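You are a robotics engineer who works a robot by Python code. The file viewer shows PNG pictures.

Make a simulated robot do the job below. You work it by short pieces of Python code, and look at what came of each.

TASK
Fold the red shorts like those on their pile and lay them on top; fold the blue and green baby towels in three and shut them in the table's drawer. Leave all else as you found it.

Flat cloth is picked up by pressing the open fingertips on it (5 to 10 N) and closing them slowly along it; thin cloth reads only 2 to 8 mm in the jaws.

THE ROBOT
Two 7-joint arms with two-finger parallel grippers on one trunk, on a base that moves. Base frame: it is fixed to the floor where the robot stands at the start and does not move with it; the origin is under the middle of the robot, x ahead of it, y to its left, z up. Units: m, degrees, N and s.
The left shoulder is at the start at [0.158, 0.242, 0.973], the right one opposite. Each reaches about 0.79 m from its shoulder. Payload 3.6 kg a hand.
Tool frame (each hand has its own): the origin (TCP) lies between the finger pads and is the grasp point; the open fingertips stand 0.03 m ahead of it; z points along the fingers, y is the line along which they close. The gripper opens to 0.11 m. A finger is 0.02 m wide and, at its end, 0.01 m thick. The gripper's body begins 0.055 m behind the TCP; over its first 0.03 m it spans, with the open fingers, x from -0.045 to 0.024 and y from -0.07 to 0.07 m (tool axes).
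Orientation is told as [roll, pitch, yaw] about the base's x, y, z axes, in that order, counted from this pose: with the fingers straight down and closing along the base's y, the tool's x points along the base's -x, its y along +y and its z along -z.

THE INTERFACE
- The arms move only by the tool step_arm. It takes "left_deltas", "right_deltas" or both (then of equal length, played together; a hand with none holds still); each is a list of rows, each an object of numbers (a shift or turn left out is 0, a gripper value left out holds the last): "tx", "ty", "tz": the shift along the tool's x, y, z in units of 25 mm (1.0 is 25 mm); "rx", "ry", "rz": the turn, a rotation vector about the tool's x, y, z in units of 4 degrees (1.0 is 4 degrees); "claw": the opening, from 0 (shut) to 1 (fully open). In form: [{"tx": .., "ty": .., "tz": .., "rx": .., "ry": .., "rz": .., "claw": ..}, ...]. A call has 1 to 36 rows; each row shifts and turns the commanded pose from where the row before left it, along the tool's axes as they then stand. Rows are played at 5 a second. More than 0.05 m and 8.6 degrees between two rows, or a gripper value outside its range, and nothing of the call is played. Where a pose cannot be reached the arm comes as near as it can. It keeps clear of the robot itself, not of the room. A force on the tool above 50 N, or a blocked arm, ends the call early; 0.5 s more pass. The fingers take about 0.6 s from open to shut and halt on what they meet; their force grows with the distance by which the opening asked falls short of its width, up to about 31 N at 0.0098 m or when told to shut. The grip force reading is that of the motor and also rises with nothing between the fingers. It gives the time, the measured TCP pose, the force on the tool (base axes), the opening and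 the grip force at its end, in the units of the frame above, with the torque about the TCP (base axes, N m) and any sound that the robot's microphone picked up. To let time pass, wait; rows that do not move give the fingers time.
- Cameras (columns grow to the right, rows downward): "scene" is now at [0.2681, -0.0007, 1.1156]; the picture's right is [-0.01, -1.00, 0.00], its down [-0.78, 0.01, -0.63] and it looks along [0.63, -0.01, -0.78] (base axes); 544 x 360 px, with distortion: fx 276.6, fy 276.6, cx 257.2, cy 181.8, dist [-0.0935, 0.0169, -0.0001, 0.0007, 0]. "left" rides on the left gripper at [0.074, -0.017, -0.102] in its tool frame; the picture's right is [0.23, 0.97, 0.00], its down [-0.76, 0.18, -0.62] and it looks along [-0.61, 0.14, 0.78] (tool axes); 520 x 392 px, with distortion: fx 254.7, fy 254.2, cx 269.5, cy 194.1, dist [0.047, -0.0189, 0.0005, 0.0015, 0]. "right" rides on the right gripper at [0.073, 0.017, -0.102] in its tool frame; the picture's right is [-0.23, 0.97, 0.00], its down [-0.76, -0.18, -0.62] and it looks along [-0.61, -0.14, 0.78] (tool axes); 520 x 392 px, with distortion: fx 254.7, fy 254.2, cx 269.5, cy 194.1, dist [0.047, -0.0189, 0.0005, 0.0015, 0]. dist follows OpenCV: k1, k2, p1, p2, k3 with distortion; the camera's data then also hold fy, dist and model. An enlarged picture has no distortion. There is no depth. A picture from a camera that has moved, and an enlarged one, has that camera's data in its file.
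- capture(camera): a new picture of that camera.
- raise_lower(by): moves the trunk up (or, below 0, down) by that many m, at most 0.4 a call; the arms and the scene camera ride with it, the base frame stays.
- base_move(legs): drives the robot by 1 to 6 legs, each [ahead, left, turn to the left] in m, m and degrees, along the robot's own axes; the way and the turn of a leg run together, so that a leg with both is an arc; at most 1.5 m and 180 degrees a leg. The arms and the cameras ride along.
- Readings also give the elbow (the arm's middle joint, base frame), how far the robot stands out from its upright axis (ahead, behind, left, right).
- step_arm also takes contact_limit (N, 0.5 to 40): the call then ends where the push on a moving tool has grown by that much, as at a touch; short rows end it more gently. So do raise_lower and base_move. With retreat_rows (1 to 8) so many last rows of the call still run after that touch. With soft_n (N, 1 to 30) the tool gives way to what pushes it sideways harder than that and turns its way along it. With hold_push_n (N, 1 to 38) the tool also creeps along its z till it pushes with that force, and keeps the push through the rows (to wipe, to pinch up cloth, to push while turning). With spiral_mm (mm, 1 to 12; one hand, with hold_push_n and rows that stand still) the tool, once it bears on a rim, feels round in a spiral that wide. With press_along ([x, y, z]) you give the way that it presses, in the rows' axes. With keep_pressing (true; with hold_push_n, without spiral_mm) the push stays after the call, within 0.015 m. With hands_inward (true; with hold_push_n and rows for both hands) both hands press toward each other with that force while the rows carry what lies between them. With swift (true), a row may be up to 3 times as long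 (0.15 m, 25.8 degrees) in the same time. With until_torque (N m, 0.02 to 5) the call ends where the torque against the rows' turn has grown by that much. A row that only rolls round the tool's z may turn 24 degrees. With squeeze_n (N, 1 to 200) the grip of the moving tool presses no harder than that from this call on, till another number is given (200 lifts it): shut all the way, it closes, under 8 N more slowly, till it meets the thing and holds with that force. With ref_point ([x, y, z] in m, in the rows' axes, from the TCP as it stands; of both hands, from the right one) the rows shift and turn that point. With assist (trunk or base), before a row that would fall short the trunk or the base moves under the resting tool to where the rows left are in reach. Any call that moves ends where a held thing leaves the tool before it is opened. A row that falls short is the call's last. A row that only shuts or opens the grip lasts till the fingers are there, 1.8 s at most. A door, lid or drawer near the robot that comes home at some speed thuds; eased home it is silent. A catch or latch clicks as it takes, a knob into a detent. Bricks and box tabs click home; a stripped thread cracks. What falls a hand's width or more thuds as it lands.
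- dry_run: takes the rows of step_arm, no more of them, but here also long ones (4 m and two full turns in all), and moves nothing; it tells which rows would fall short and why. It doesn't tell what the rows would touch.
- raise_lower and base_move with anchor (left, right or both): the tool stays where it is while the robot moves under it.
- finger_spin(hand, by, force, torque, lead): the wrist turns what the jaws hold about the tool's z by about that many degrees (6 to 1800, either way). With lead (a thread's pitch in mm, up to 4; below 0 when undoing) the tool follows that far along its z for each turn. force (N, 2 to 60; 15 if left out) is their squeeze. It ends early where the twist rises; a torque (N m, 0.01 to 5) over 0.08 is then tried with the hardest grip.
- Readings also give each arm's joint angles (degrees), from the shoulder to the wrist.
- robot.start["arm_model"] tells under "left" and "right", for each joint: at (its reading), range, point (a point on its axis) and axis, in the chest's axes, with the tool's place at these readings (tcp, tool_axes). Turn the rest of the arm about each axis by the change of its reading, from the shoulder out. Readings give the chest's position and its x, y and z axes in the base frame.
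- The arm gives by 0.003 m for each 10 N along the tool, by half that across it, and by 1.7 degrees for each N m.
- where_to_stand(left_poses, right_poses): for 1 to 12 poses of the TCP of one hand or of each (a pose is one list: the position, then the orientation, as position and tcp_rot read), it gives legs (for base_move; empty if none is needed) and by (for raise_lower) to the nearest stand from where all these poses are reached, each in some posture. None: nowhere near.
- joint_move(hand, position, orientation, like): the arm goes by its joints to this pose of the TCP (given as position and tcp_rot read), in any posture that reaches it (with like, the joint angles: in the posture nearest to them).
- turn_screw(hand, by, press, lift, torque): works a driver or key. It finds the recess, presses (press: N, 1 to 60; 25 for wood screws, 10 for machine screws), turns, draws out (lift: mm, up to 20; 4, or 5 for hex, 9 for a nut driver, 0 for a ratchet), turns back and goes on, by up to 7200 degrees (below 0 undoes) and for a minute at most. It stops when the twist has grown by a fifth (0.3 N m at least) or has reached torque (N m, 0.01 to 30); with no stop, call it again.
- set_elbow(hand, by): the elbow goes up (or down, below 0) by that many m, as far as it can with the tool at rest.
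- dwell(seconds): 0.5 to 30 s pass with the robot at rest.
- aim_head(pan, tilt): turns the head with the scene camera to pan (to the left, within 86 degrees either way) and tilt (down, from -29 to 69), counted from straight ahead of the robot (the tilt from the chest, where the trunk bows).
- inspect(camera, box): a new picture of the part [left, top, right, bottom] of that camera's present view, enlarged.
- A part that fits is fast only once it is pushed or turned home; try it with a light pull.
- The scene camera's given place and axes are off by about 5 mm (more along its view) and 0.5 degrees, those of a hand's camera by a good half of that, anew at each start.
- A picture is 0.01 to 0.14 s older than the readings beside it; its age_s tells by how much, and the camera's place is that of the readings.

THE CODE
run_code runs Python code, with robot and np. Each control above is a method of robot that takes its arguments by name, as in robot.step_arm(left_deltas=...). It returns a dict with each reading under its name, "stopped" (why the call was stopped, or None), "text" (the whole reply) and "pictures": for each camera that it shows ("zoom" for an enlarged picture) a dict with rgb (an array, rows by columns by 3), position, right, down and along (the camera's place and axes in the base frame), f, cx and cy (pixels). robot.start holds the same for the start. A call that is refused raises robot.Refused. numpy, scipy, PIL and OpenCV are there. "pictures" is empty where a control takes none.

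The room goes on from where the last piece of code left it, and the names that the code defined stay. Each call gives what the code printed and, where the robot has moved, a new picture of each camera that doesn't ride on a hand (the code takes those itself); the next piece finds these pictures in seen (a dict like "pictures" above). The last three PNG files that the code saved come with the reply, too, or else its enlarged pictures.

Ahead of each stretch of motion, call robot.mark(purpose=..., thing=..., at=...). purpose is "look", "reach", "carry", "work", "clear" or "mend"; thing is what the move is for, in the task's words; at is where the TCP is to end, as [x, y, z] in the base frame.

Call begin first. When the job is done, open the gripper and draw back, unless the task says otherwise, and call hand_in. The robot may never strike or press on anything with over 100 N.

Request:
begin()

```text
The code runs in /workdir/runs/start0.
time_s: 0.0
left_position: [0.4526, 0.2255, 0.9184]
left_tcp_rot: [0.1, -0.5, 0.3]
left_ft_force: [0.0, 0.0, 0.0]
left_moment: [0.0, 0.0, 0.0]
left_gripper_width: 0.11
left_grasp_force: 0.1
left_joint angles: [133.5, 56.3, -85.1, 126.4, 156.3, -125.4, 117.0]
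left_elbow: [0.341, 0.4849, 1.045]
right_position: [0.3868, -0.14, 0.9416]
right_tcp_rot: [0.3, -0.4, -0.3]
right_ft_force: [0.0, 0.0, 0.0]
right_moment: [0.0, 0.0, 0.0]
right_gripper_width: 0.11
right_grasp_force: 0.0
right_joint angles: [136.0, 41.1, -77.4, 132.7, -99.4, 120.3, -125.1]
right_elbow: [0.3881, -0.4261, 1.079]
trunk travel left (down, up): [-0.094, 0.669]
robot x, y, heading: [0.0009, 0.001, 0.2]
stands out: [0.51, 0.27, 0.55, 0.49]
chest position: [0.14, -0.0001, 0.98]
chest axes: [[0.9218, 0.0, -0.3877], [0.0, 1.0, 0.0], [0.3877, 0.0, 0.9218]]
head pan, tilt: [-0.5, 51.2]
at 0 s; pictures: scene
```

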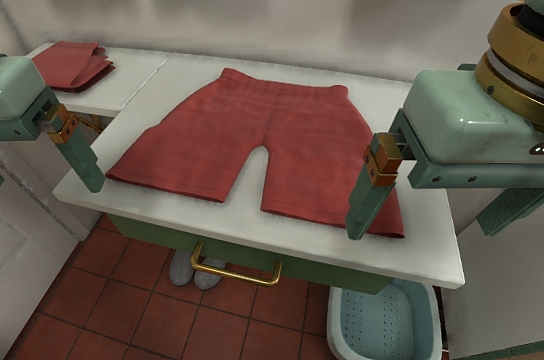

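```python
import json
from PIL import Image
print(robot.start.keys())
print({k:v for k,v in robot.start['pictures']['scene'].items() if k!='rgb'})
print(robot.start['arm_model'])
def save(p,name,scale=1):
    im=Image.fromarray(p['rgb'])
    if scale!=1: im=im.resize((int(im.width*scale),int(im.height*scale)),Image.BICUBIC)
    im.save(name)
r=robot.capture(camera='scene'); save(r['pictures']['scene'],'s.png',2)
r=robot.capture(camera='left'); save(r['pictures']['left'],'l.png',2)
r=robot.capture(camera='right'); save(r['pictures']['right'],'r.png',2)
print(r['text'])
```

```text
dict_keys(['stopped', 'text', 'time_s', 'left_position', 'left_tcp_rot', 'left_ft_force', 'left_moment', 'left_gripper_width', 'left_grasp_force', 'left_joint angles', 'left_elbow', 'right_position', 'right_tcp_rot', 'right_ft_force', 'right_moment', 'right_gripper_width', 'right_grasp_force', 'right_joint angles', 'right_elbow', 'trunk travel left (down, up)', 'robot x, y, heading', 'stands out', 'chest position', 'chest axes', 'head pan, tilt', 'pictures', 'arm_model'])
{'position': array([ 2.6810e-01, -7.0000e-04,  1.1156e+00]), 'right': array([-0.0093, -1.    ,  0.    ]), 'down': array([-0.7797,  0.0072, -0.6261]), 'along': array([ 0.6261, -0.0058, -0.7797]), 'f': 276.6, 'cx': 257.2, 'cy': 181.8, 'fy': 276.6, 'dist': array([-0.0935,  0.0169, -0.0001,  0.0007,  0.    ]), 'model': 'radial', 'age_s': 0.025}
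{'left': {'at': [133.52, 56.33, -85.1, 126.41, 156.29, -125.38, 117.03], 'range': [[-66.0, 170.0], [-23.0, 147.0], [-147.0, 147.0], [2.0, 144.0], [-164.0, 164.0], [-164.0, 164.0], [-172.0, 172.0]], 'point': [[0.0192, 0.1736, 0.0001], [0.0192, 0.2417, 0.0001], [0.0568, 0.3196, 0.0358], [0.1603, 0.4852, 0.1377], [0.1974, 0.4087, 0.1837], [0.2361, 0.2249, 0.2391], [0.2579, 0.225, 0.1886]], 'axis': [[0.0, -1.0, 0.0], [-0.6891, 0.0, 0.7246], [-0.4017, -0.8323, -0.3821], [0.7381, -0.0473, -0.673], [-0.1978, 0.9385, -0.2829], [-0.9087, 0.3879, 0.1542], [-0.3957, -0.0026, 0.9184]], 'slides': [False, False, False, False, False, False, False], 'tcp': [0.3113, 0.2254, 0.0647], 'tool_axes': [[-0.9184, -0.0057, -0.3957], [-0.0062, 1.0, 0.0002], [0.3957, 0.0026, -0.9184]]}, 'right': {'at': [136.05, 41.14, -77.42, 132.65, -99.44, 120.31, -125.12], 'range': [[-66.0, 170.0], [-23.0, 147.0], [-147.0, 147.0], [2.0, 144.0], [-164.0, 164.0], [-164.0, 164.0], [-172.0, 172.0]], 'point': [[0.0192, -0.1737, 0.0001], [0.0192, -0.2417, 0.0001], [0.0681, -0.3033, 0.0508], [0.1906, -0.4256, 0.1872], [0.1944, -0.3343, 0.2187], [0.1666, -0.1411, 0.2351], [0.1883, -0.1409, 0.1846]], 'axis': [[0.0, -1.0, 0.0], [0.7204, 0.0, -0.6935], [0.5223, -0.6579, 0.5425], [-0.8025, -0.1641, 0.5736], [-0.1418, 0.9863, 0.0838], [-0.452, 0.5046, -0.7356], [0.3943, 0.0048, -0.919]], 'slides': [False, False, False, False, False, False, False], 'tcp': [0.2416, -0.1402, 0.0605], 'tool_axes': [[-0.919, 0.0058, -0.3943], [0.0034, 1.0, 0.0066], [0.3943, 0.0048, -0.919]]}}
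taken
at 0 s; pictures: s.png, l.png, r.png
```

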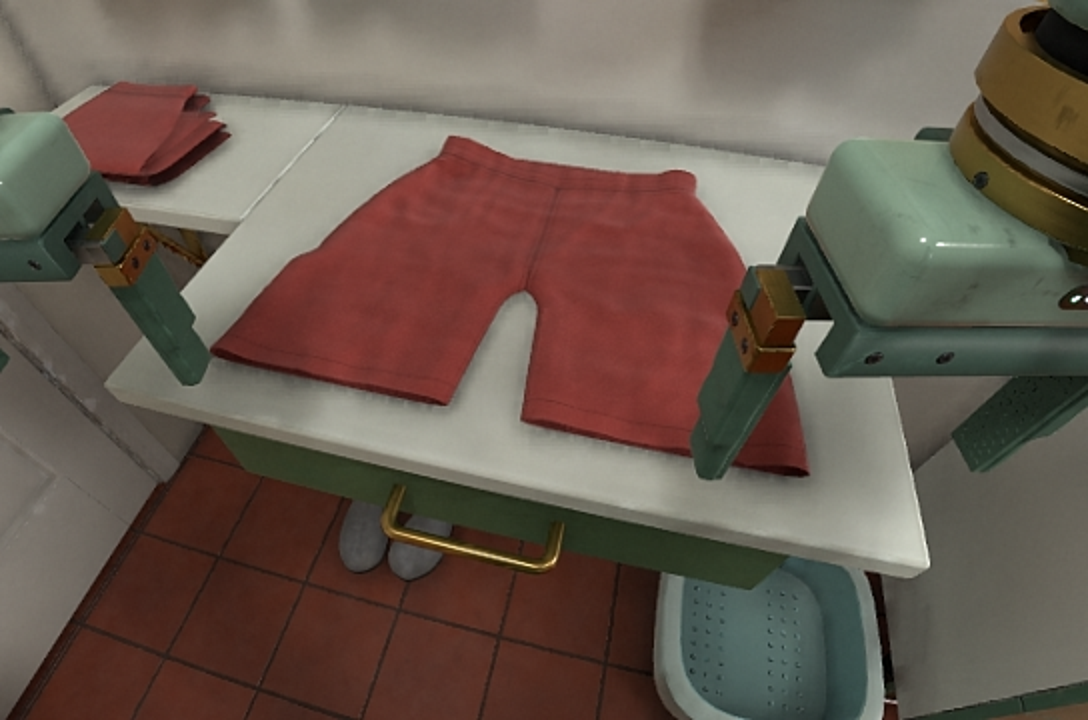

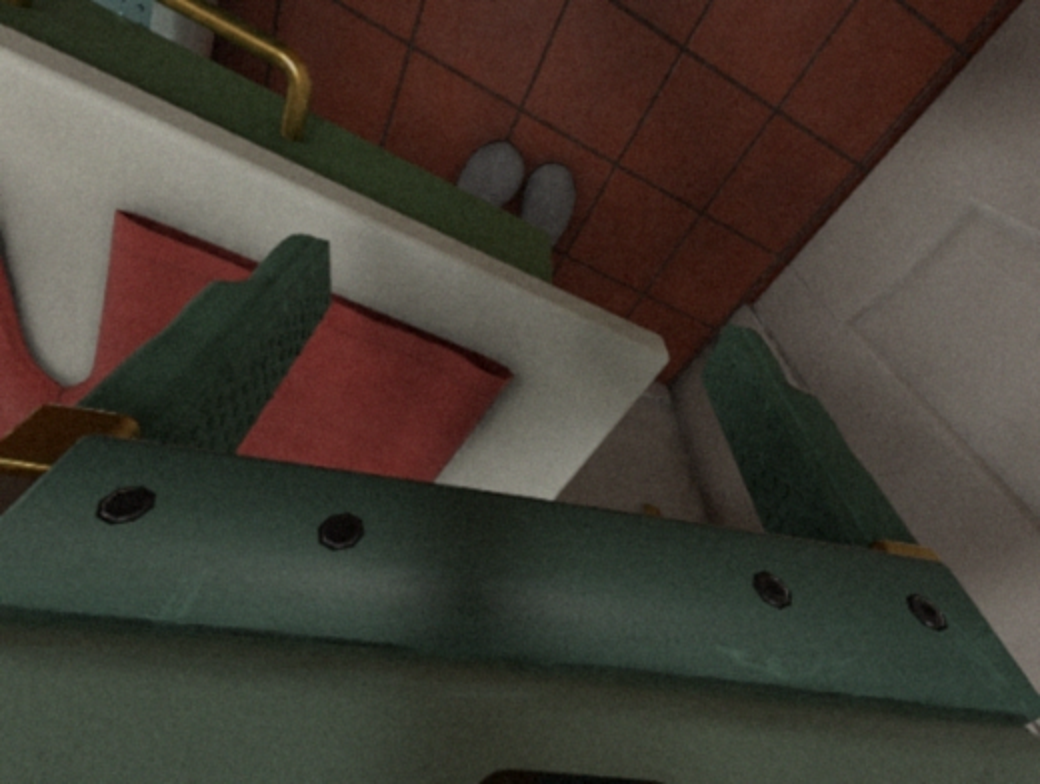

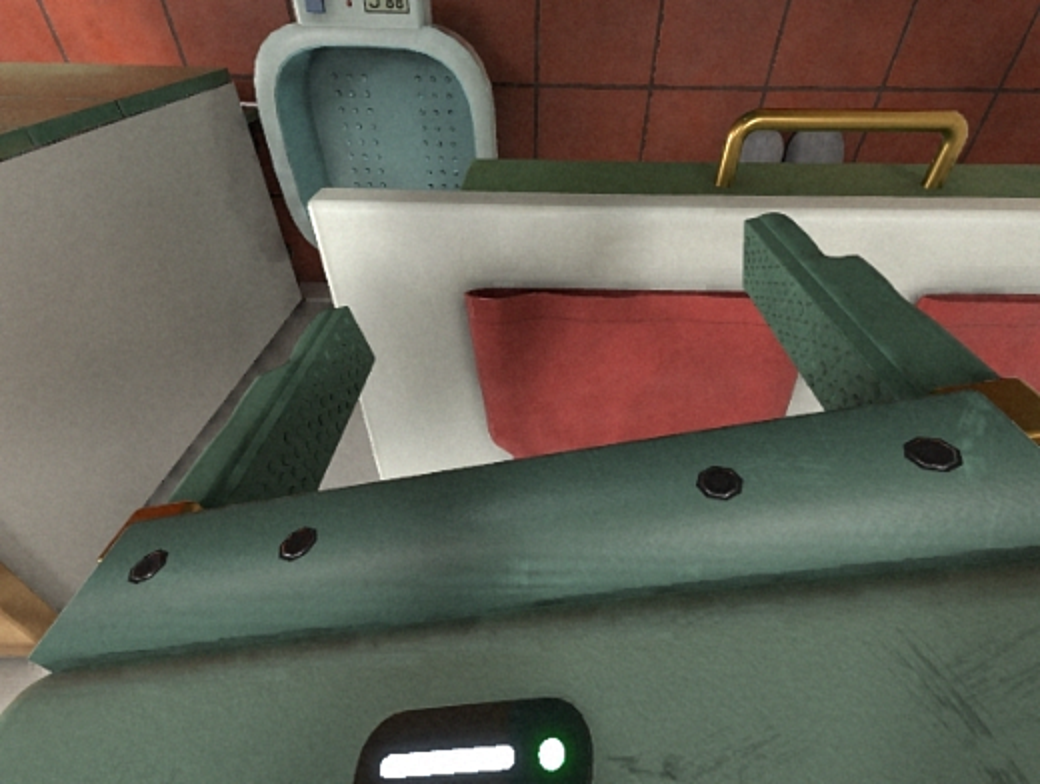

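```python
r=robot.inspect(camera='scene',box=[10,25,140,111]); save(r['pictures']['zoom'],'z.png')
print(r['pictures']['zoom']['rgb'].shape)
S0=robot.capture(camera='scene')['pictures']['scene']
robot.mark(purpose='look',thing='the pile of shorts and the baby towels',at=[0.4526,0.2255,0.9184])
r=robot.aim_head(pan=50,tilt=35); print(r['text'])
SL=robot.capture(camera='scene')['pictures']['scene']; save(SL,'sl.png',2)
r=robot.aim_head(pan=-60,tilt=35)
SR=robot.capture(camera='scene')['pictures']['scene']; save(SR,'sr.png',2)
```

```text
(358, 544, 3)
time_s: 1.6
left_position: [0.453, 0.2255, 0.9183]
left_tcp_rot: [0.1, -0.4, 0.3]
left_ft_force: [0.0, -0.2, 0.2]
left_moment: [0.02, 0.0, 0.0]
left_gripper_width: 0.11
left_grasp_force: 0.0
left_joint angles: [133.5, 56.3, -85.1, 126.3, 156.3, -125.4, 117.0]
left_elbow: [0.341, 0.4849, 1.045]
right_position: [0.3872, -0.14, 0.9416]
right_tcp_rot: [0.3, -0.3, -0.3]
right_ft_force: [0.0, 0.0, 0.0]
right_moment: [0.0, -0.01, 0.0]
right_gripper_width: 0.11
right_grasp_force: 0.1
right_joint angles: [136.0, 41.1, -77.5, 132.6, -99.5, 120.3, -125.2]
right_elbow: [0.3879, -0.425, 1.0789]
trunk travel left (down, up): [-0.094, 0.669]
robot x, y, heading: [0.0009, 0.001, 0.2]
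stands out: [0.51, 0.27, 0.55, 0.49]
chest position: [0.14, -0.0001, 0.98]
chest axes: [[0.9218, 0.0, -0.3877], [0.0, 1.0, 0.0], [0.3877, 0.0, 0.9218]]
head pan, tilt: [49.9, 35.1]
at 4 s; pictures: scene, z.png, sl.png, sr.png
```

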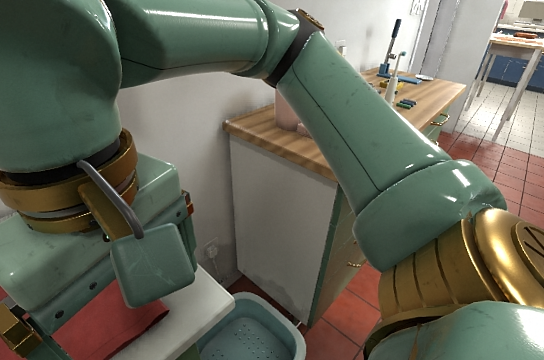

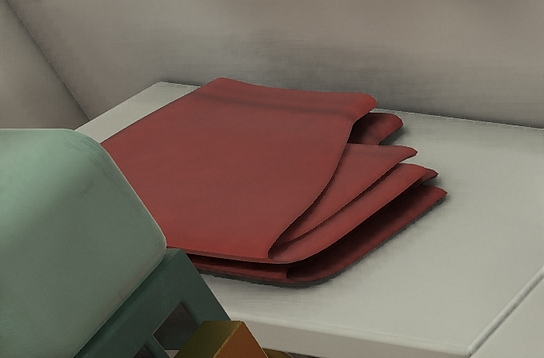

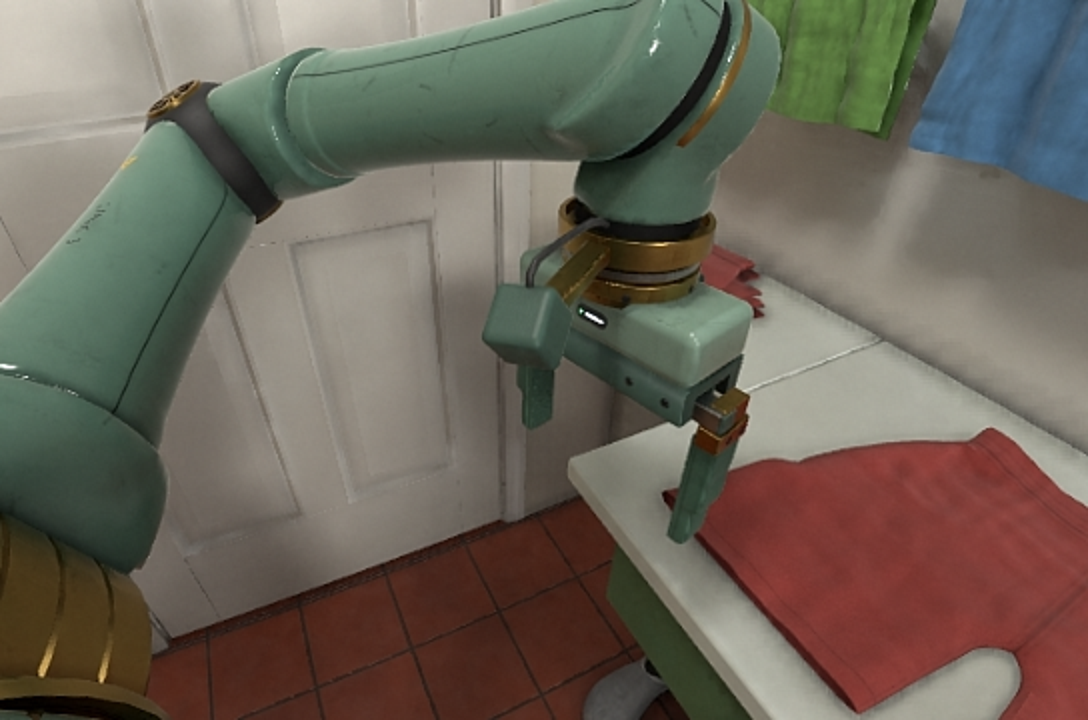

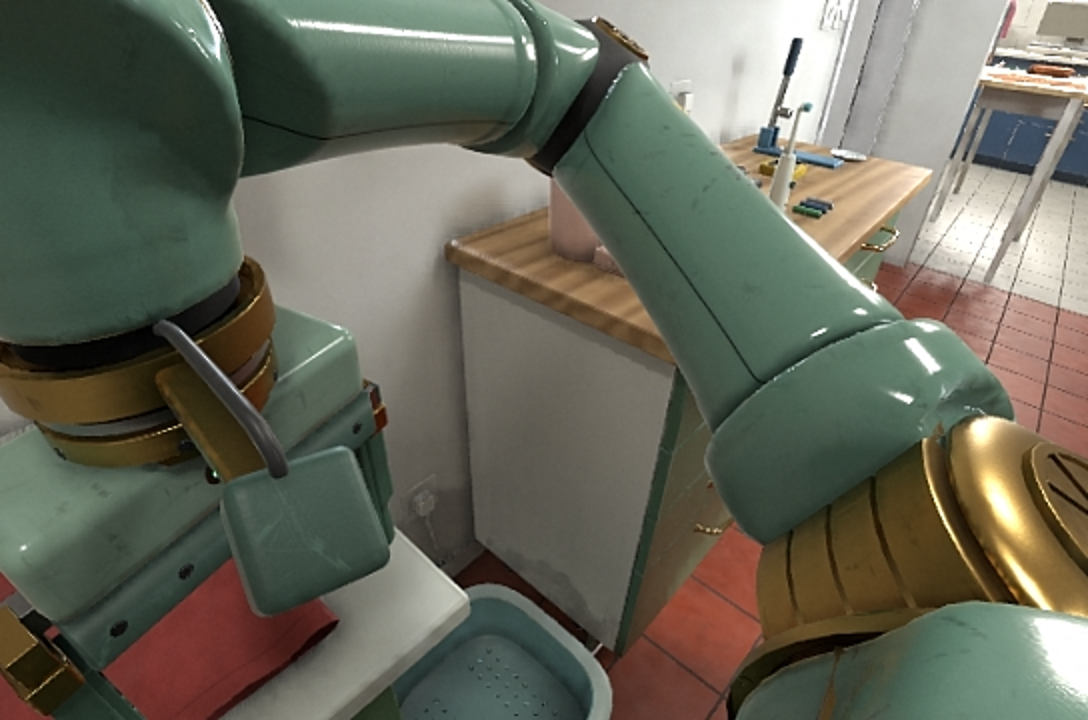

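```python
r=robot.aim_head(pan=5,tilt=5)
SU=robot.capture(camera='scene')['pictures']['scene']; save(SU,'su.png',2)
print({k:v for k,v in SU.items() if k!='rgb'})
```

```text
{'position': array([0.2851, 0.0084, 1.1894]), 'right': array([ 0.0877, -0.9962,  0.    ]), 'down': array([-0.0884, -0.0078, -0.9961]), 'along': array([ 0.9922,  0.0873, -0.0888]), 'f': 276.6, 'cx': 257.2, 'cy': 181.8, 'fy': 276.6, 'dist': array([-0.0935,  0.0169, -0.0001,  0.0007,  0.    ]), 'model': 'radial', 'age_s': 0.04}
at 6 s; pictures: scene, su.png
```

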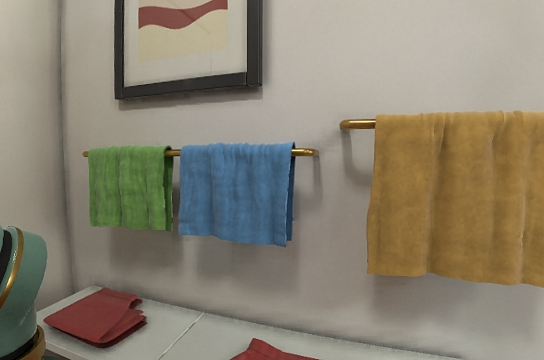

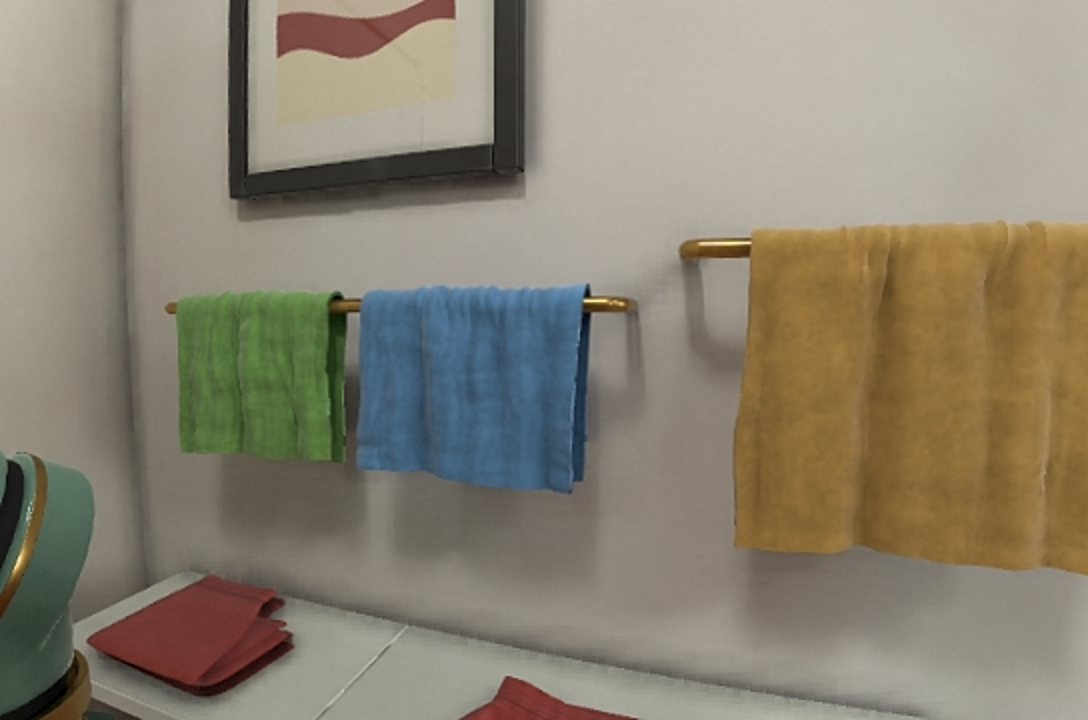

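```python
r=robot.inspect(camera='scene',box=[35,275,160,358]); ZP=r['pictures']['zoom']; save(ZP,'z1.png',2)
print({k:v for k,v in ZP.items() if k!='rgb'})
r=robot.inspect(camera='scene',box=[70,125,330,260]); ZT=r['pictures']['zoom']; save(ZT,'z2.png',2)
```

```text
{'position': array([0.2851, 0.0084, 1.1894]), 'right': array([ 0.0877, -0.9962,  0.    ]), 'down': array([-0.0884, -0.0078, -0.9961]), 'along': array([ 0.9922,  0.0873, -0.0888]), 'f': 1001.2, 'cx': 896.1, 'cy': -345.3, 'age_s': 0.04}
at 6 s; pictures: z1.png, z2.png
```

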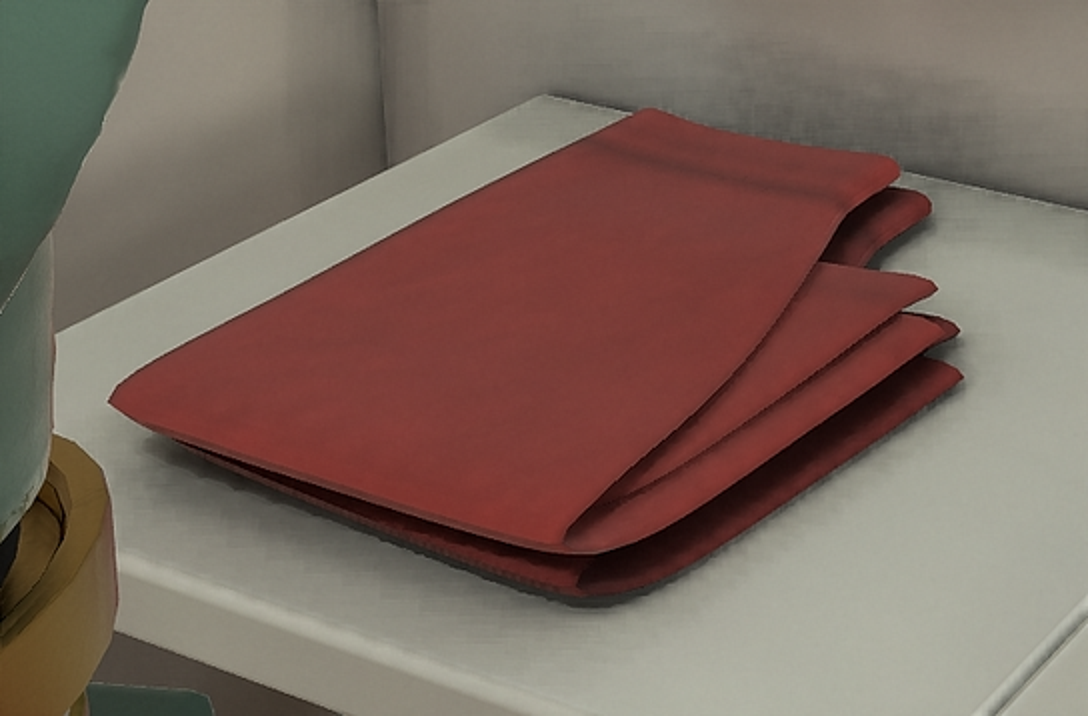

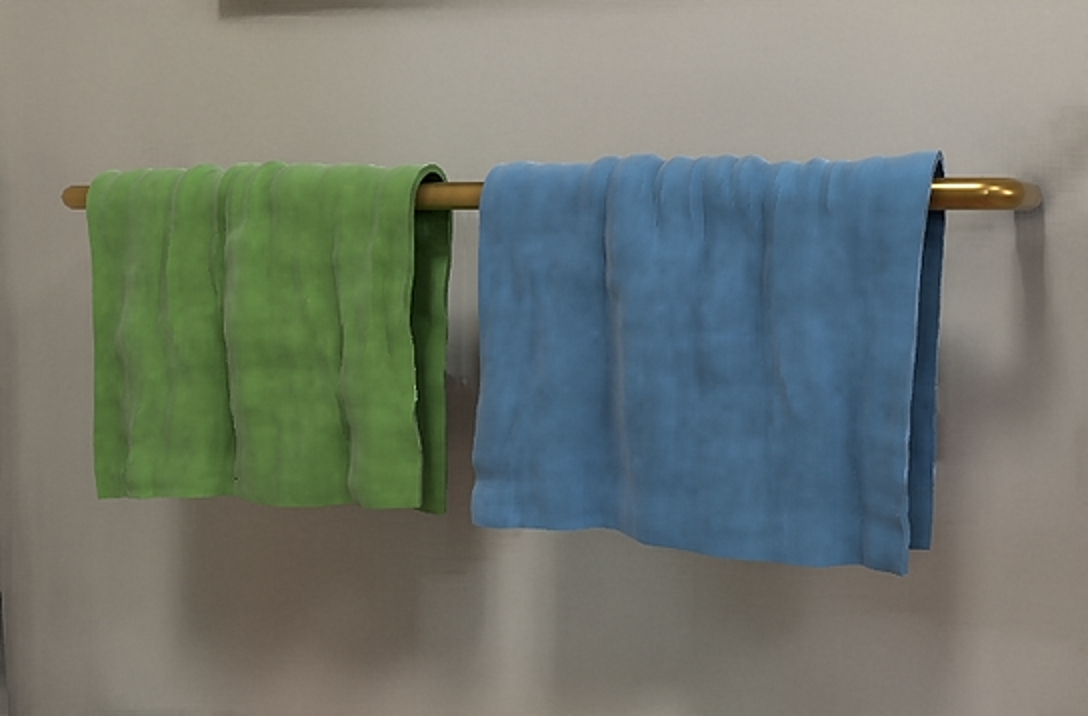

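```python
import cv2
from scipy.spatial.transform import Rotation as Rot
np.set_printoptions(precision=4,suppress=True,linewidth=150)
def Kof(p): return np.array([[p['f'],0,p['cx']],[0,p.get('fy',p['f']),p['cy']],[0,0,1.]])
def ray(p,u,v,s=1):
    u=(u+0.5)/s-0.5; v=(v+0.5)/s-0.5
    d=p.get('dist',None)
    if d is None: x=(u-p['cx'])/p['f']; y=(v-p['cy'])/p['f']
    else:
        x,y=cv2.undistortPointsIter(np.array([[[u,v]]],float),Kof(p),np.array(d,float),None,None,(3,50,1e-9))[0,0]
    w=np.array(p['right'])*x+np.array(p['down'])*y+np.array(p['along'])
    return np.array(p['position']),w/np.linalg.norm(w)
def onz(p,u,v,z,s=1):
    o,w=ray(p,u,v,s); return o+w*(z-o[2])/w[2]
def onplane(p,u,v,p0,n,s=1):
    o,w=ray(p,u,v,s); return o+w*np.dot(np.array(p0)-o,n)/np.dot(w,n)
def tri(*rs):
    A=np.zeros((3,3));b=np.zeros(3)
    for o,w in rs:
        M=np.eye(3)-np.outer(w,w);A+=M;b+=M@o
    X=np.linalg.solve(A,b)
    return X,[round(float(np.linalg.norm(np.cross(X-o,w))),4) for o,w in rs]
def proj(p,X,s=1):
    X=np.atleast_2d(X)-p['position']
    c=np.stack([X@p['right'],X@p['down'],X@p['along']],1)
    x=c[:,0]/c[:,2];y=c[:,1]/c[:,2]
    d=p.get('dist',None)
    if d is not None:
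        r2=x*x+y*y;k=1+d[0]*r2+d[1]*r2*r2
        x,y=x*k+2*d[2]*x*y+d[3]*(r2+2*x*x),y*k+d[2]*(r2+2*y*y)+2*d[3]*x*y
    return (np.stack([x*p['f']+p['cx'],y*p.get('fy',p['f'])+p['cy']],1)+0.5)*s-0.5
L0=robot.capture(camera='left')['pictures']['left'];R0=robot.capture(camera='right')['pictures']['right']
print('NR',tri(ray(S0,929,566,2),ray(R0,311,204,2)))
print('NL',tri(ray(S0,106,385,2),ray(L0,667,357,2),ray(SL,569,460,2)))
print('shortsR',tri(ray(S0,808,474,2),ray(R0,467,293,2)))
print('shortsL',tri(ray(S0,211,350,2),ray(L0,512,374,2),ray(SL,664,492,2)))
print('shortsLi',tri(ray(S0,447,404,2),ray(L0,117,211,2),ray(SL,858,712,2)))
print('shortsRi',tri(ray(S0,522,420,2),ray(R0,920,298,2)))
print('handleL base',tri(ray(S0,399,488,2),ray(R0,932,187,2),ray(L0,292,135,2)))
print('handleR base',tri(ray(S0,558,525,2),ray(R0,723,185,2)))
print('handleL cor',tri(ray(S0,390,528,2),ray(R0,958,122,2),ray(L0,298,70,2)))
print('handleR cor',tri(ray(S0,546,566,2),ray(R0,738,122,2)))
print('seam back',tri(ray(S0,345,105,2),ray(SL,882,340,2),ray(SU,407,627,2)))
print('blue BL',tri(ray(SL,910,146,2),ray(SU,357,468,2)))
print('green BR',tri(ray(SL,880,132,2),ray(SU,331,461,2)))
```

```text
NR (array([ 0.3655, -0.2411,  0.8076]), [0.0026, 0.0026])
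NL (array([0.5179, 0.3142, 0.7859]), [0.0039, 0.0061, 0.0048])
shortsR (array([ 0.4244, -0.1855,  0.8108]), [0.0012, 0.0012])
shortsL (array([0.5431, 0.2308, 0.7961]), [0.0037, 0.0051, 0.0054])
shortsLi (array([0.5001, 0.0424, 0.7851]), [0.0051, 0.0067, 0.006])
shortsRi (array([ 0.4332, -0.0065,  0.8705]), [0.0051, 0.0051])
handleL base (array([0.4741, 0.0921, 0.7095]), [0.0062, 0.0016, 0.0057])
handleR base (array([ 0.4353, -0.0346,  0.7171]), [0.0029, 0.0029])
handleL cor (array([0.44  , 0.0968, 0.7091]), [0.0063, 0.0033, 0.0074])
handleR cor (array([ 0.4046, -0.0245,  0.7117]), [0.0017, 0.0017])
seam back (array([0.8758, 0.1867, 0.8255]), [0.0019, 0.0011, 0.0011])
blue BL (array([0.7995, 0.2103, 1.0384]), [0.0006, 0.0006])
green BR (array([0.8   , 0.2373, 1.0444]), [0.0007, 0.0007])
at 6 s; pictures: none, as the robot has not moved
```

```python
from PIL import ImageDraw
def ortho(p,z,xr,yr,res=0.001,O=np.zeros(2),ang=0,grid=0.05):
    # picture up = +a (ahead), left = +b ; frame (a,b) rotated by ang about O
    a=np.arange(xr[1],xr[0],-res);b=np.arange(yr[1],yr[0],-res)
    A,B=np.meshgrid(a,b,indexing='ij');c,s=np.cos(np.radians(ang)),np.sin(np.radians(ang))
    X=np.stack([O[0]+c*A-s*B,O[1]+s*A+c*B,np.full_like(A,z)],-1).reshape(-1,3)
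    uv=proj(p,X); D=X-p['position']; dep=D@p['along']
    bad=(dep<0.02)|(np.hypot(D@p['right'],D@p['down'])/np.maximum(dep,1e-6)>1.6)
    uv[bad]=-10
    uv=uv.reshape(A.shape+(2,)).astype(np.float32)
    im=Image.fromarray(cv2.remap(np.ascontiguousarray(p['rgb']),uv[...,0],uv[...,1],cv2.INTER_CUBIC))
    if grid:
        d=ImageDraw.Draw(im,'RGBA')
        for g in np.arange(np.ceil(xr[0]/grid-1e-9)*grid,xr[1],grid):
            y=(xr[1]-g)/res;d.line([(0,y),(im.width,y)],fill=(255,255,0,70));d.text((2,y-11),'%.2f'%g,fill=(255,255,0,255))
        for g in np.arange(np.ceil(yr[0]/grid-1e-9)*grid,yr[1],grid):
            x=(yr[1]-g)/res;d.line([(x,0),(x,im.height)],fill=(255,255,0,70));d.text((x+2,2),'%.2f'%g,fill=(255,255,0,255))
    return im
ortho(S0,0.80,(0.3,1.1),(-0.35,0.7)).save('o1.png')
ortho(SU,0.80,(0.6,1.1),(-0.1,0.7),res=0.0008).save('o2.png')
for z in (0.79,0.80,0.81):
  print(z)
  for n,(p,u,v) in dict(NR=(S0,929,566),NL=(S0,106,385),seamf=(S0,243,219),seamb=(S0,345,105),seambU=(SU,407,627),seambL=(SL,882,340),farL=(S0,100,85),farLU=(SU,190,573),backR=(S0,825,166),backRU=(SU,900,716)).items(): print('  ',n,onz(p,u,v,z,2))
```

```text
0.79
   NR [ 0.3684 -0.2554  0.79  ]
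   NL [0.5118 0.3127 0.79  ]
   seamf [0.7169 0.2655 0.79  ]
   seamb [0.9536 0.2089 0.79  ]
   seambU [0.9329 0.2052 0.79  ]
   seambL [0.9442 0.2    0.79  ]
   farL [1.0547 0.5949 0.79  ]
   farLU [1.0316 0.5853 0.79  ]
   backR [ 0.8115 -0.3537  0.79  ]
   backRU [ 0.7981 -0.3361  0.79  ]
0.8
   NR [ 0.3653 -0.2476  0.8   ]
   NL [0.5043 0.3031 0.8   ]
   seamf [0.7032 0.2573 0.8   ]
   seamb [0.9325 0.2025 0.8   ]
   seambU [0.9167 0.2003 0.8   ]
   seambL [0.9243 0.1963 0.8   ]
   farL [1.0305 0.5766 0.8   ]
   farLU [1.0129 0.5709 0.8   ]
   backR [ 0.7948 -0.3428  0.8   ]
   backRU [ 0.7853 -0.3275  0.8   ]
0.81
   NR [ 0.3622 -0.2398  0.81  ]
   NL [0.4968 0.2934 0.81  ]
   seamf [0.6894 0.2491 0.81  ]
   seamb [0.9115 0.1961 0.81  ]
   seambU [0.9004 0.1953 0.81  ]
   seambL [0.9044 0.1925 0.81  ]
   farL [1.0064 0.5583 0.81  ]
   farLU [0.9942 0.5564 0.81  ]
   backR [ 0.7781 -0.332   0.81  ]
   backRU [ 0.7724 -0.3189  0.81  ]
at 6 s; pictures: o1.png, o2.png
```

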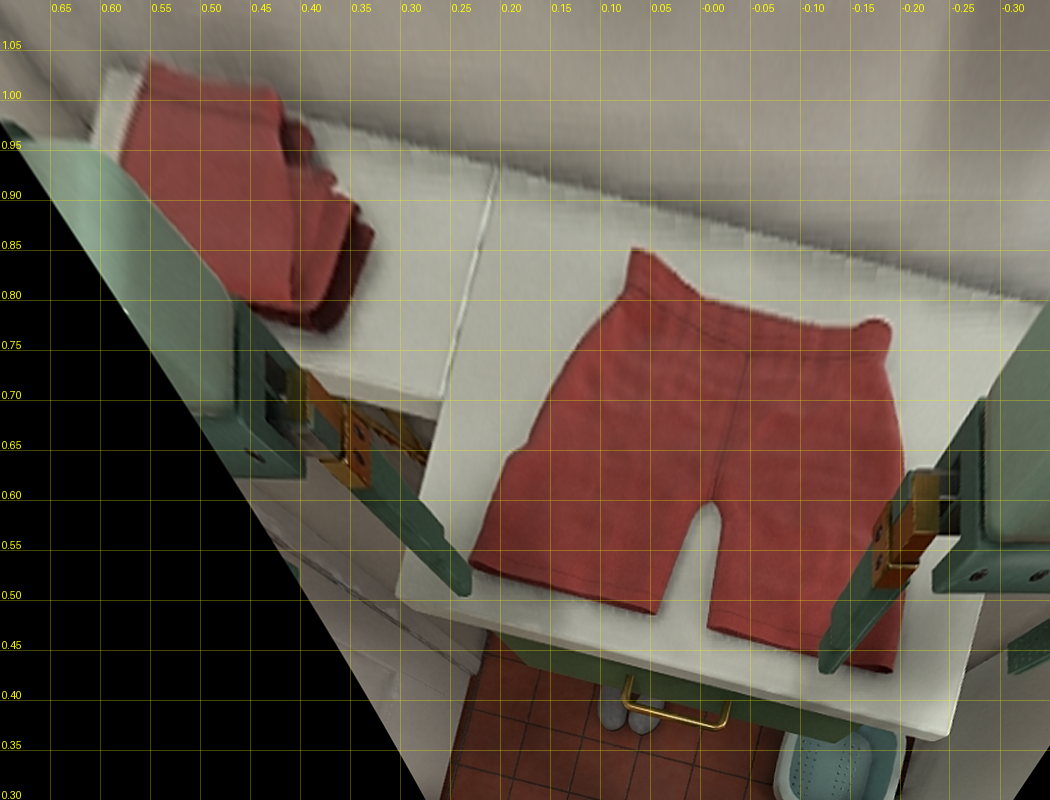

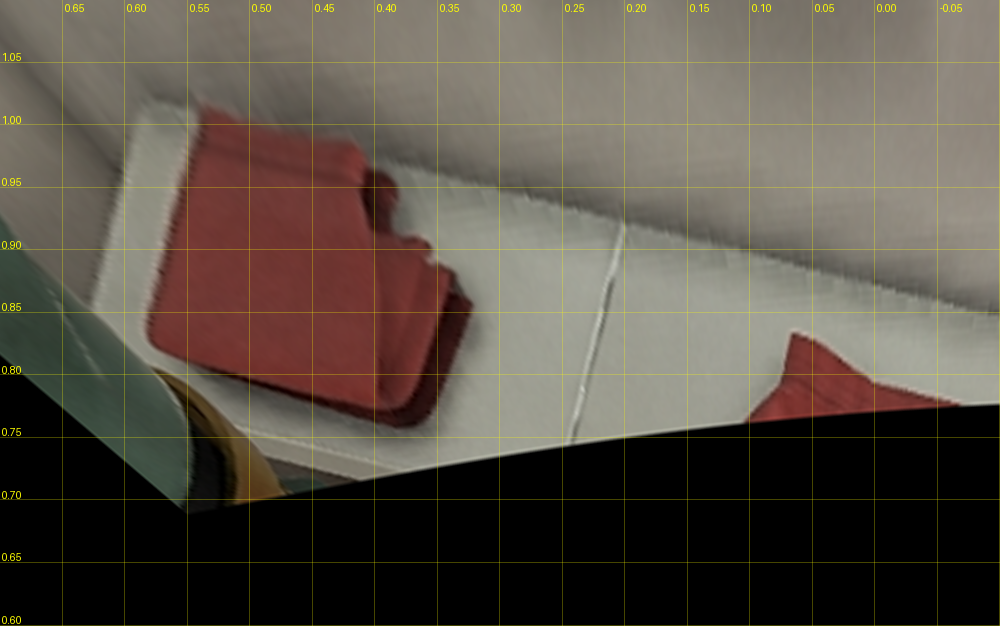

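```python
ANG=-14.0
RT=Rot.from_euler('z',ANG,degrees=True).as_matrix()
def T(X): return np.array(X)@RT      # base -> table axes (a,b,z)
def B(X): return np.array(X)@RT.T    # table axes -> base
print('left wall floor',T(onz(SL,509,521,0,2)),T(onz(SL,170,641,0,2)),T(onz(S0,163,484,0,2)),T(onz(S0,40,690,0,2)),T(onz(L0,750,305,0,2)))
print('cabinet floor',T(onz(SR,612,672,0,2)),T(onz(SR,487,548,0,2)), T(onz(R0,305,300,0,2)))
print('cabinet top',T(tri(ray(SR,678,368,2),ray(R0,228,72,2))[0]))
for z in (0.1,0.15,0.2):
    print('spa',z,[T(onz(R0,u,v,z,2)) for u,v in [(295,0),(430,0),(430,25),(495,100),(256,70)]],T(onz(S0,655,640,z,2)))
print('slippers',T(onz(S0,362,572,0.02,2)),T(onz(S0,410,580,0.02,2)))
Z0=None
for n,(a,b) in dict(wl=((122,83),(211,576)),wr=((196,86),(276,591)),hem2=((226,125),(285,621)),cr=((141,175),(192,686))).items():
    X,e=tri(ray(S0,*a,2),ray(SU,*b,2));print(n,T(X),e)
for z in (0.82,0.83,0.84):
    print(z,[T(onz(ZP,u,v,z,2))[:2] for u,v in [(645,108),(900,163),(108,402),(567,543),(937,288),(958,330)]])
print('bottom',[T(onz(ZP,u,v,0.80,2))[:2] for u,v in [(590,602),(962,380),(380,535),(545,96),(55,335),(120,552),(480,690)]])
nA=B([1,0,0])
for a in (0.74,0.76,0.78):
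    print(a,{n:T(onplane(ZT,u,v,B([a,0,0]),nA,2))[1:] for n,(u,v) in dict(gTL=(88,195),gBL=(97,497),gBR=(421,508),bBL=(473,525),bBR=(907,574),bTR=(930,195)).items()})
    print('  yellow',T(onplane(SU,735,546,B([a,0,0]),nA,2)),T(onplane(SU,752,230,B([a,0,0]),nA,2)))
print('rail mount',T(onplane(ZT,1035,195,B([0.85,0,0]),nA,2)), 'frame',T(onplane(SU,232,197,B([0.83,0,0]),nA,2)),T(onplane(SU,505,172,B([0.83,0,0]),nA,2)))
for a in (0.76,0.78,0.8): print(T(onplane(ZT,990,193,B([a,0,0]),nA,2)))
ortho(S0,0.803,(0.35,0.9),(-0.2,0.5),res=0.0007,ang=ANG).save('o1.png')
```

```text
left wall floor [0.6151 0.9613 0.    ] [-0.1946  0.9752  0.    ] [0.602  0.9739 0.    ] [0.1601 0.9582 0.    ] [0.6173 0.9831 0.    ]
cabinet floor [ 0.4743 -0.5393  0.    ] [ 0.8781 -0.5749  0.    ] [ 0.9153 -0.567   0.    ]
cabinet top [ 0.2909 -0.0254  1.1172]
spa 0.1 [array([ 0.3704, -0.3915,  0.1   ]), array([ 0.3675, -0.1965,  0.1   ]), array([ 0.3967, -0.2003,  0.1   ]), array([ 0.4927, -0.1082,  0.1   ]), array([ 0.4575, -0.4773,  0.1   ])] [ 0.5186 -0.121   0.1   ]
spa 0.15 [array([ 0.3684, -0.373 ,  0.15  ]), array([ 0.3657, -0.1884,  0.15  ]), array([ 0.3933, -0.192 ,  0.15  ]), array([ 0.4842, -0.1047,  0.15  ]), array([ 0.4509, -0.4543,  0.15  ])] [ 0.5059 -0.1119  0.15  ]
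spa 0.2 [array([ 0.3664, -0.3545,  0.2   ]), array([ 0.3639, -0.1802,  0.2   ]), array([ 0.39  , -0.1836,  0.2   ]), array([ 0.4758, -0.1012,  0.2   ]), array([ 0.4443, -0.4312,  0.2   ])] [ 0.4932 -0.1028  0.2   ]
slippers [0.5311 0.441  0.02  ] [0.54   0.3428 0.02  ]
wl [0.795  0.6924 0.8383] [0.0018, 0.0018]
wr [0.7871 0.5716 0.8448] [0.0009, 0.0009]
hem2 [0.8613 0.6248 0.752 ] [0.0052, 0.0052]
cr [0.6144 0.5167 0.8407] [0.0027, 0.0027]
0.82 [array([0.823 , 0.7273]), array([0.822 , 0.6054]), array([0.6378, 0.7225]), array([0.6378, 0.543 ]), array([0.7634, 0.5359]), array([0.7473, 0.5133])]
0.83 [array([0.8082, 0.7097]), array([0.8072, 0.5911]), array([0.628 , 0.7051]), array([0.6279, 0.5304]), array([0.7501, 0.5235]), array([0.7345, 0.5015])]
0.84 [array([0.7933, 0.6921]), array([0.7924, 0.5768]), array([0.6182, 0.6876]), array([0.6181, 0.5178]), array([0.7369, 0.5111]), array([0.7217, 0.4897])]
bottom [array([0.6427, 0.5423]), array([0.752 , 0.5169]), array([0.6428, 0.6203]), array([0.8471, 0.8095]), array([0.675 , 0.8123]), array([0.6147, 0.6813]), array([0.6111, 0.5415])]
0.74 {'gTL': array([0.6576, 1.2   ]), 'gBL': array([0.6638, 1.026 ]), 'gBR': array([0.4389, 1.0392]), 'bBL': array([0.4078, 1.0332]), 'bBR': array([0.1843, 1.032 ]), 'bTR': array([0.1759, 1.1974])}
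  yellow [0.74   0.0458 1.0006] [0.74   0.0425 1.256 ]
0.76 {'gTL': array([0.6825, 1.2005]), 'gBL': array([0.689, 1.019]), 'gBR': array([0.4544, 1.0328]), 'bBL': array([0.422 , 1.0265]), 'bBR': array([0.1889, 1.0253]), 'bTR': array([0.1802, 1.1977])}
  yellow [0.76   0.0445 0.9924] [0.76   0.041  1.2588]
0.78 {'gTL': array([0.7075, 1.201 ]), 'gBL': array([0.7142, 1.012 ]), 'gBR': array([0.47  , 1.0263]), 'bBL': array([0.4362, 1.0198]), 'bBR': array([0.1935, 1.0185]), 'bTR': array([0.1844, 1.1981])}
  yellow [0.78   0.0431 0.9843] [0.78   0.0395 1.2617]
rail mount [0.85   0.1452 1.199 ] frame [0.83   0.6599 1.3448] [0.83   0.2797 1.3396]
[0.76   0.1538 1.1984]
[0.78   0.1569 1.1988]
[0.8    0.1601 1.1992]
at 6 s; pictures: o1.png
```

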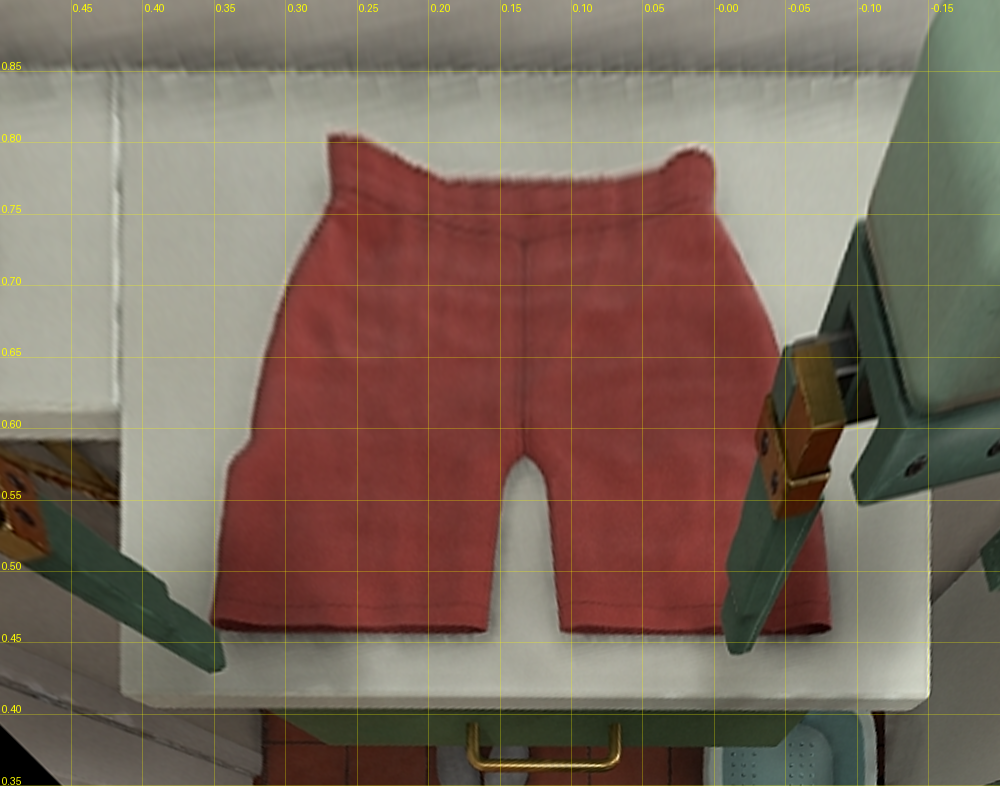

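```python
from scipy.spatial.transform import Slerp
RZ0=np.diag([-1.,1,-1])
ST={}
def upd(r):
    for k,v in r.items():
        if k not in('pictures','text'): ST[k]=v
    return r
upd(robot.start)
def ori(roll=0,pitch=0,yaw=0): return Rot.from_euler('xyz',[roll,pitch,yaw],degrees=True).as_matrix()@RZ0
def cur(h):  # pose in table axes
    return T(ST[h+'_position']), RT.T@ori(*ST[h+'_tcp_rot'])
def eul(R): return Rot.from_matrix(R@RZ0).as_euler('xyz',degrees=True)
def mkrows(p0,R0,poses):
    rows=[]
    for q in poses:
        p,R=np.array(q[0],float),q[1]
        t=R0.T@(p-p0)/0.025; w=Rot.from_matrix(R0.T@R).as_rotvec(degrees=True)/4
        d=dict(tx=t[0],ty=t[1],tz=t[2],rx=w[0],ry=w[1],rz=w[2]); d={k:round(float(v),5) for k,v in d.items()}
        if len(q)>2 and q[2] is not None: d['claw']=float(np.clip(q[2]/0.11,0,1))
        rows.append(d);p0,R0=p,R
    return rows
def show(r=None):
    if r is not None:
        upd(r)
        if r.get('stopped'): print('STOPPED:',r['stopped'])
        for l in r['text'].split('\n'):
            if not any(l.startswith(k) for k in('left_','right_','time_s','trunk travel','robot x','stands out','chest','head pan')): print('  >',l)
    for h in('left','right'):
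        p,R=cur(h);print(h,p,eul(R).round(1),'F',T(ST[h+'_ft_force']).round(1),'w',ST[h+'_gripper_width'],'g',ST[h+'_grasp_force'],'elb',T(ST[h+'_elbow']).round(2),'q',np.round(ST[h+'_joint angles']).astype(int))
    x,y,hd=ST['robot x, y, heading'];print('t',ST['time_s'],'base',T([x,y,0])[:2],round(hd-ANG,1),'chest',T(ST['chest position']))
def emu(q,stand,dz=0):
    # pose q (table axes) as seen from another stand (a,b,heading), mapped to the present stand
    x,y,hd=ST['robot x, y, heading'];c=T([x,y,0]);Rc=Rot.from_euler('z',hd-ANG,degrees=True).as_matrix()
    Rs=Rot.from_euler('z',stand[2],degrees=True).as_matrix();M=Rc@Rs.T
    return (c+M@(np.array(q[0])-np.array([stand[0],stand[1],dz])),M@q[1])+tuple(q[2:])
def dry(L=None,R=None,stand=None,dz=0):
    kw={}
    for h,P in(('left',L),('right',R)):
        if P is not None:
            if stand is not None: P=[emu(q,stand,dz) for q in P]
            kw[h+'_deltas']=mkrows(*cur(h),P)
    try: return robot.dry_run(**kw)['text']
    except robot.Refused as e: return 'REF '+str(e)
bc=0.133;ZT_=0.80
def fold1(near_or,far_or,n=8):
    N=[];F=[]
    for th in np.linspace(0,180,n+1):
        c,s=np.cos(np.radians(th)),np.sin(np.radians(th))
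        N.append(([0.485,bc+0.2*c,0.835+0.15*s],near_or));F.append(([0.73,bc+0.125*c,0.83+0.09*s],far_or))
    return N,F
N,F=fold1(ori(0,0,0),ori(0,-30,0))
for stand in [(0.0,0,14),(0.06,0.0,14),(0.08,0.133,0),(0.08,0.05,0),(0.08,0.0,0),(0.06,0.05,14)]:
    print(stand,dry(N,F,stand),'\n')
```

```text
(0.0, 0, 14) right hand would fall short: row 1, 2, 3 (row 1: joint 2 at its end (1 is at the shoulder); short by 0.025 m and 2.0 degrees; another posture of the arm reaches the last pose; with assist the robot looks for a place from which the rows are in reach) 

(0.06, 0.0, 14) every row is in reach 

(0.08, 0.133, 0) every row is in reach 

(0.08, 0.05, 0) left hand would fall short: row 4, 5 (row 4: joint 1, 5 at its end (1 is at the shoulder); short by 0.011 m and 0.0 degrees; the last pose is in reach with the trunk moved by 0.1 m; with assist the robot looks for a place from which the rows are in reach)
right hand would fall short: row 1, 2, 3 (row 1: joint 2 at its end (1 is at the shoulder); short by 0.042 m and 3.0 degrees; another posture of the arm reaches the last pose; with assist the robot looks for a place from which the rows are in reach) 

(0.08, 0.0, 0) left hand would fall short: row 4, 5 (row 4: joint 1, 5 at its end (1 is at the shoulder); short by 0.034 m and 0.0 degrees; the last pose is in reach with the trunk moved by 0.1 m; with assist the robot looks for a place from which the rows are in reach)
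right hand would fall short: row 1, 2, 3, 4 (row 1: joint 2 at its end (1 is at the shoulder); short by 0.094 m and 6.0 degrees; another posture of the arm reaches the last pose; with assist the robot looks for a place from which the rows are in reach) 

(0.06, 0.05, 14) left hand would fall short: row 9 (row 9: joint 2 at its end (1 is at the shoulder); short by 0.06 m and 0.0 degrees; no clear posture reaches the last pose from here; it does with the base -0.071 m ahead and -0.071 to the left and the trunk moved by 0.15; with assist the robot looks for a place from which the rows are in reach)
at 6 s; pictures: scene
```

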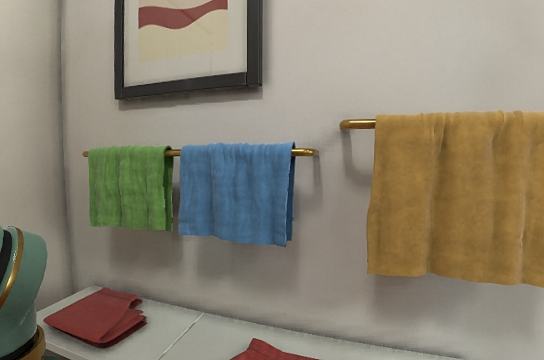

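```python
def drive_to(a,b,hd=0,**kw):
    x,y,h=ST['robot x, y, heading'];d=B([a,b,0])[:2]-np.array([x,y]);turn=hd+ANG-h
    # arc: body-frame way such that the end lands on the goal
    c,s=np.cos(np.radians(h)),np.sin(np.radians(h));dl=np.array([c*d[0]+s*d[1],-s*d[0]+c*d[1]])
    th=np.radians(turn)
    if abs(th)>1e-3:
        V=np.array([[np.sin(th),-(1-np.cos(th))],[1-np.cos(th),np.sin(th)]])/th; dl=np.linalg.solve(V,dl)
    r=robot.base_move(legs=[[float(dl[0]),float(dl[1]),float(turn)]],**kw);show(r);return r
def mark(purpose,thing,at): robot.mark(purpose=purpose,thing=thing,at=[float(v) for v in B(at)])
def cap(c='scene'): return robot.capture(camera=c)['pictures'][c]
mark('reach','the red shorts',[0.53,0.36,1.02])
show(robot.raise_lower(by=0.12))
drive_to(0.09,0.133,0)
upd(robot.aim_head(pan=0,tilt=48))
S1=cap();save(S1,'s.png',2);print(T(S1['position']),ST['chest axes'],ST['stands out'])
```

```text
left [0.3855 0.3286 1.0373] [ 0.2 -0.5 14.3] F [ 0.2 -0.5 -0.3] w 0.11 g 0.1 elb [0.17 0.52 1.2 ] q [ 135   51 -103  115  149 -113  100]
right [ 0.4102 -0.0421  1.0605] [ 0.2 -0.4 13.7] F [0.2 0.1 0.2] w 0.11 g 0.0 elb [ 0.43 -0.33  1.21] q [ 129   41  -86  124 -102  118 -134]
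t 7.7 base [0.0007 0.0012] 14.2 chest [0.0838 0.0208 1.1   ]
left [0.545  0.3542 1.0388] [ 0.2 -0.5  0.1] F [ 0.1 -0.3  0.5] w 0.11 g 0.1 elb [0.39 0.6  1.2 ] q [ 135   51 -103  115  149 -113  100]
right [ 0.4776 -0.0109  1.0619] [ 0.2 -0.5 -0.5] F [0.1 0.  0.1] w 0.11 g 0.0 elb [ 0.42 -0.29  1.21] q [ 129   40  -86  123 -102  118 -134]
t 9.8 base [0.0897 0.1291] -0.2 chest [0.1768 0.1303 1.1002]
[0.2933 0.1302 1.2471] [[0.9419, -0.2387, -0.2364], [0.2457, 0.9694, 0.0], [0.2292, -0.0581, 0.9716]] [0.5, 0.31, 0.53, 0.49]
at 11 s; pictures: scene, s.png
```

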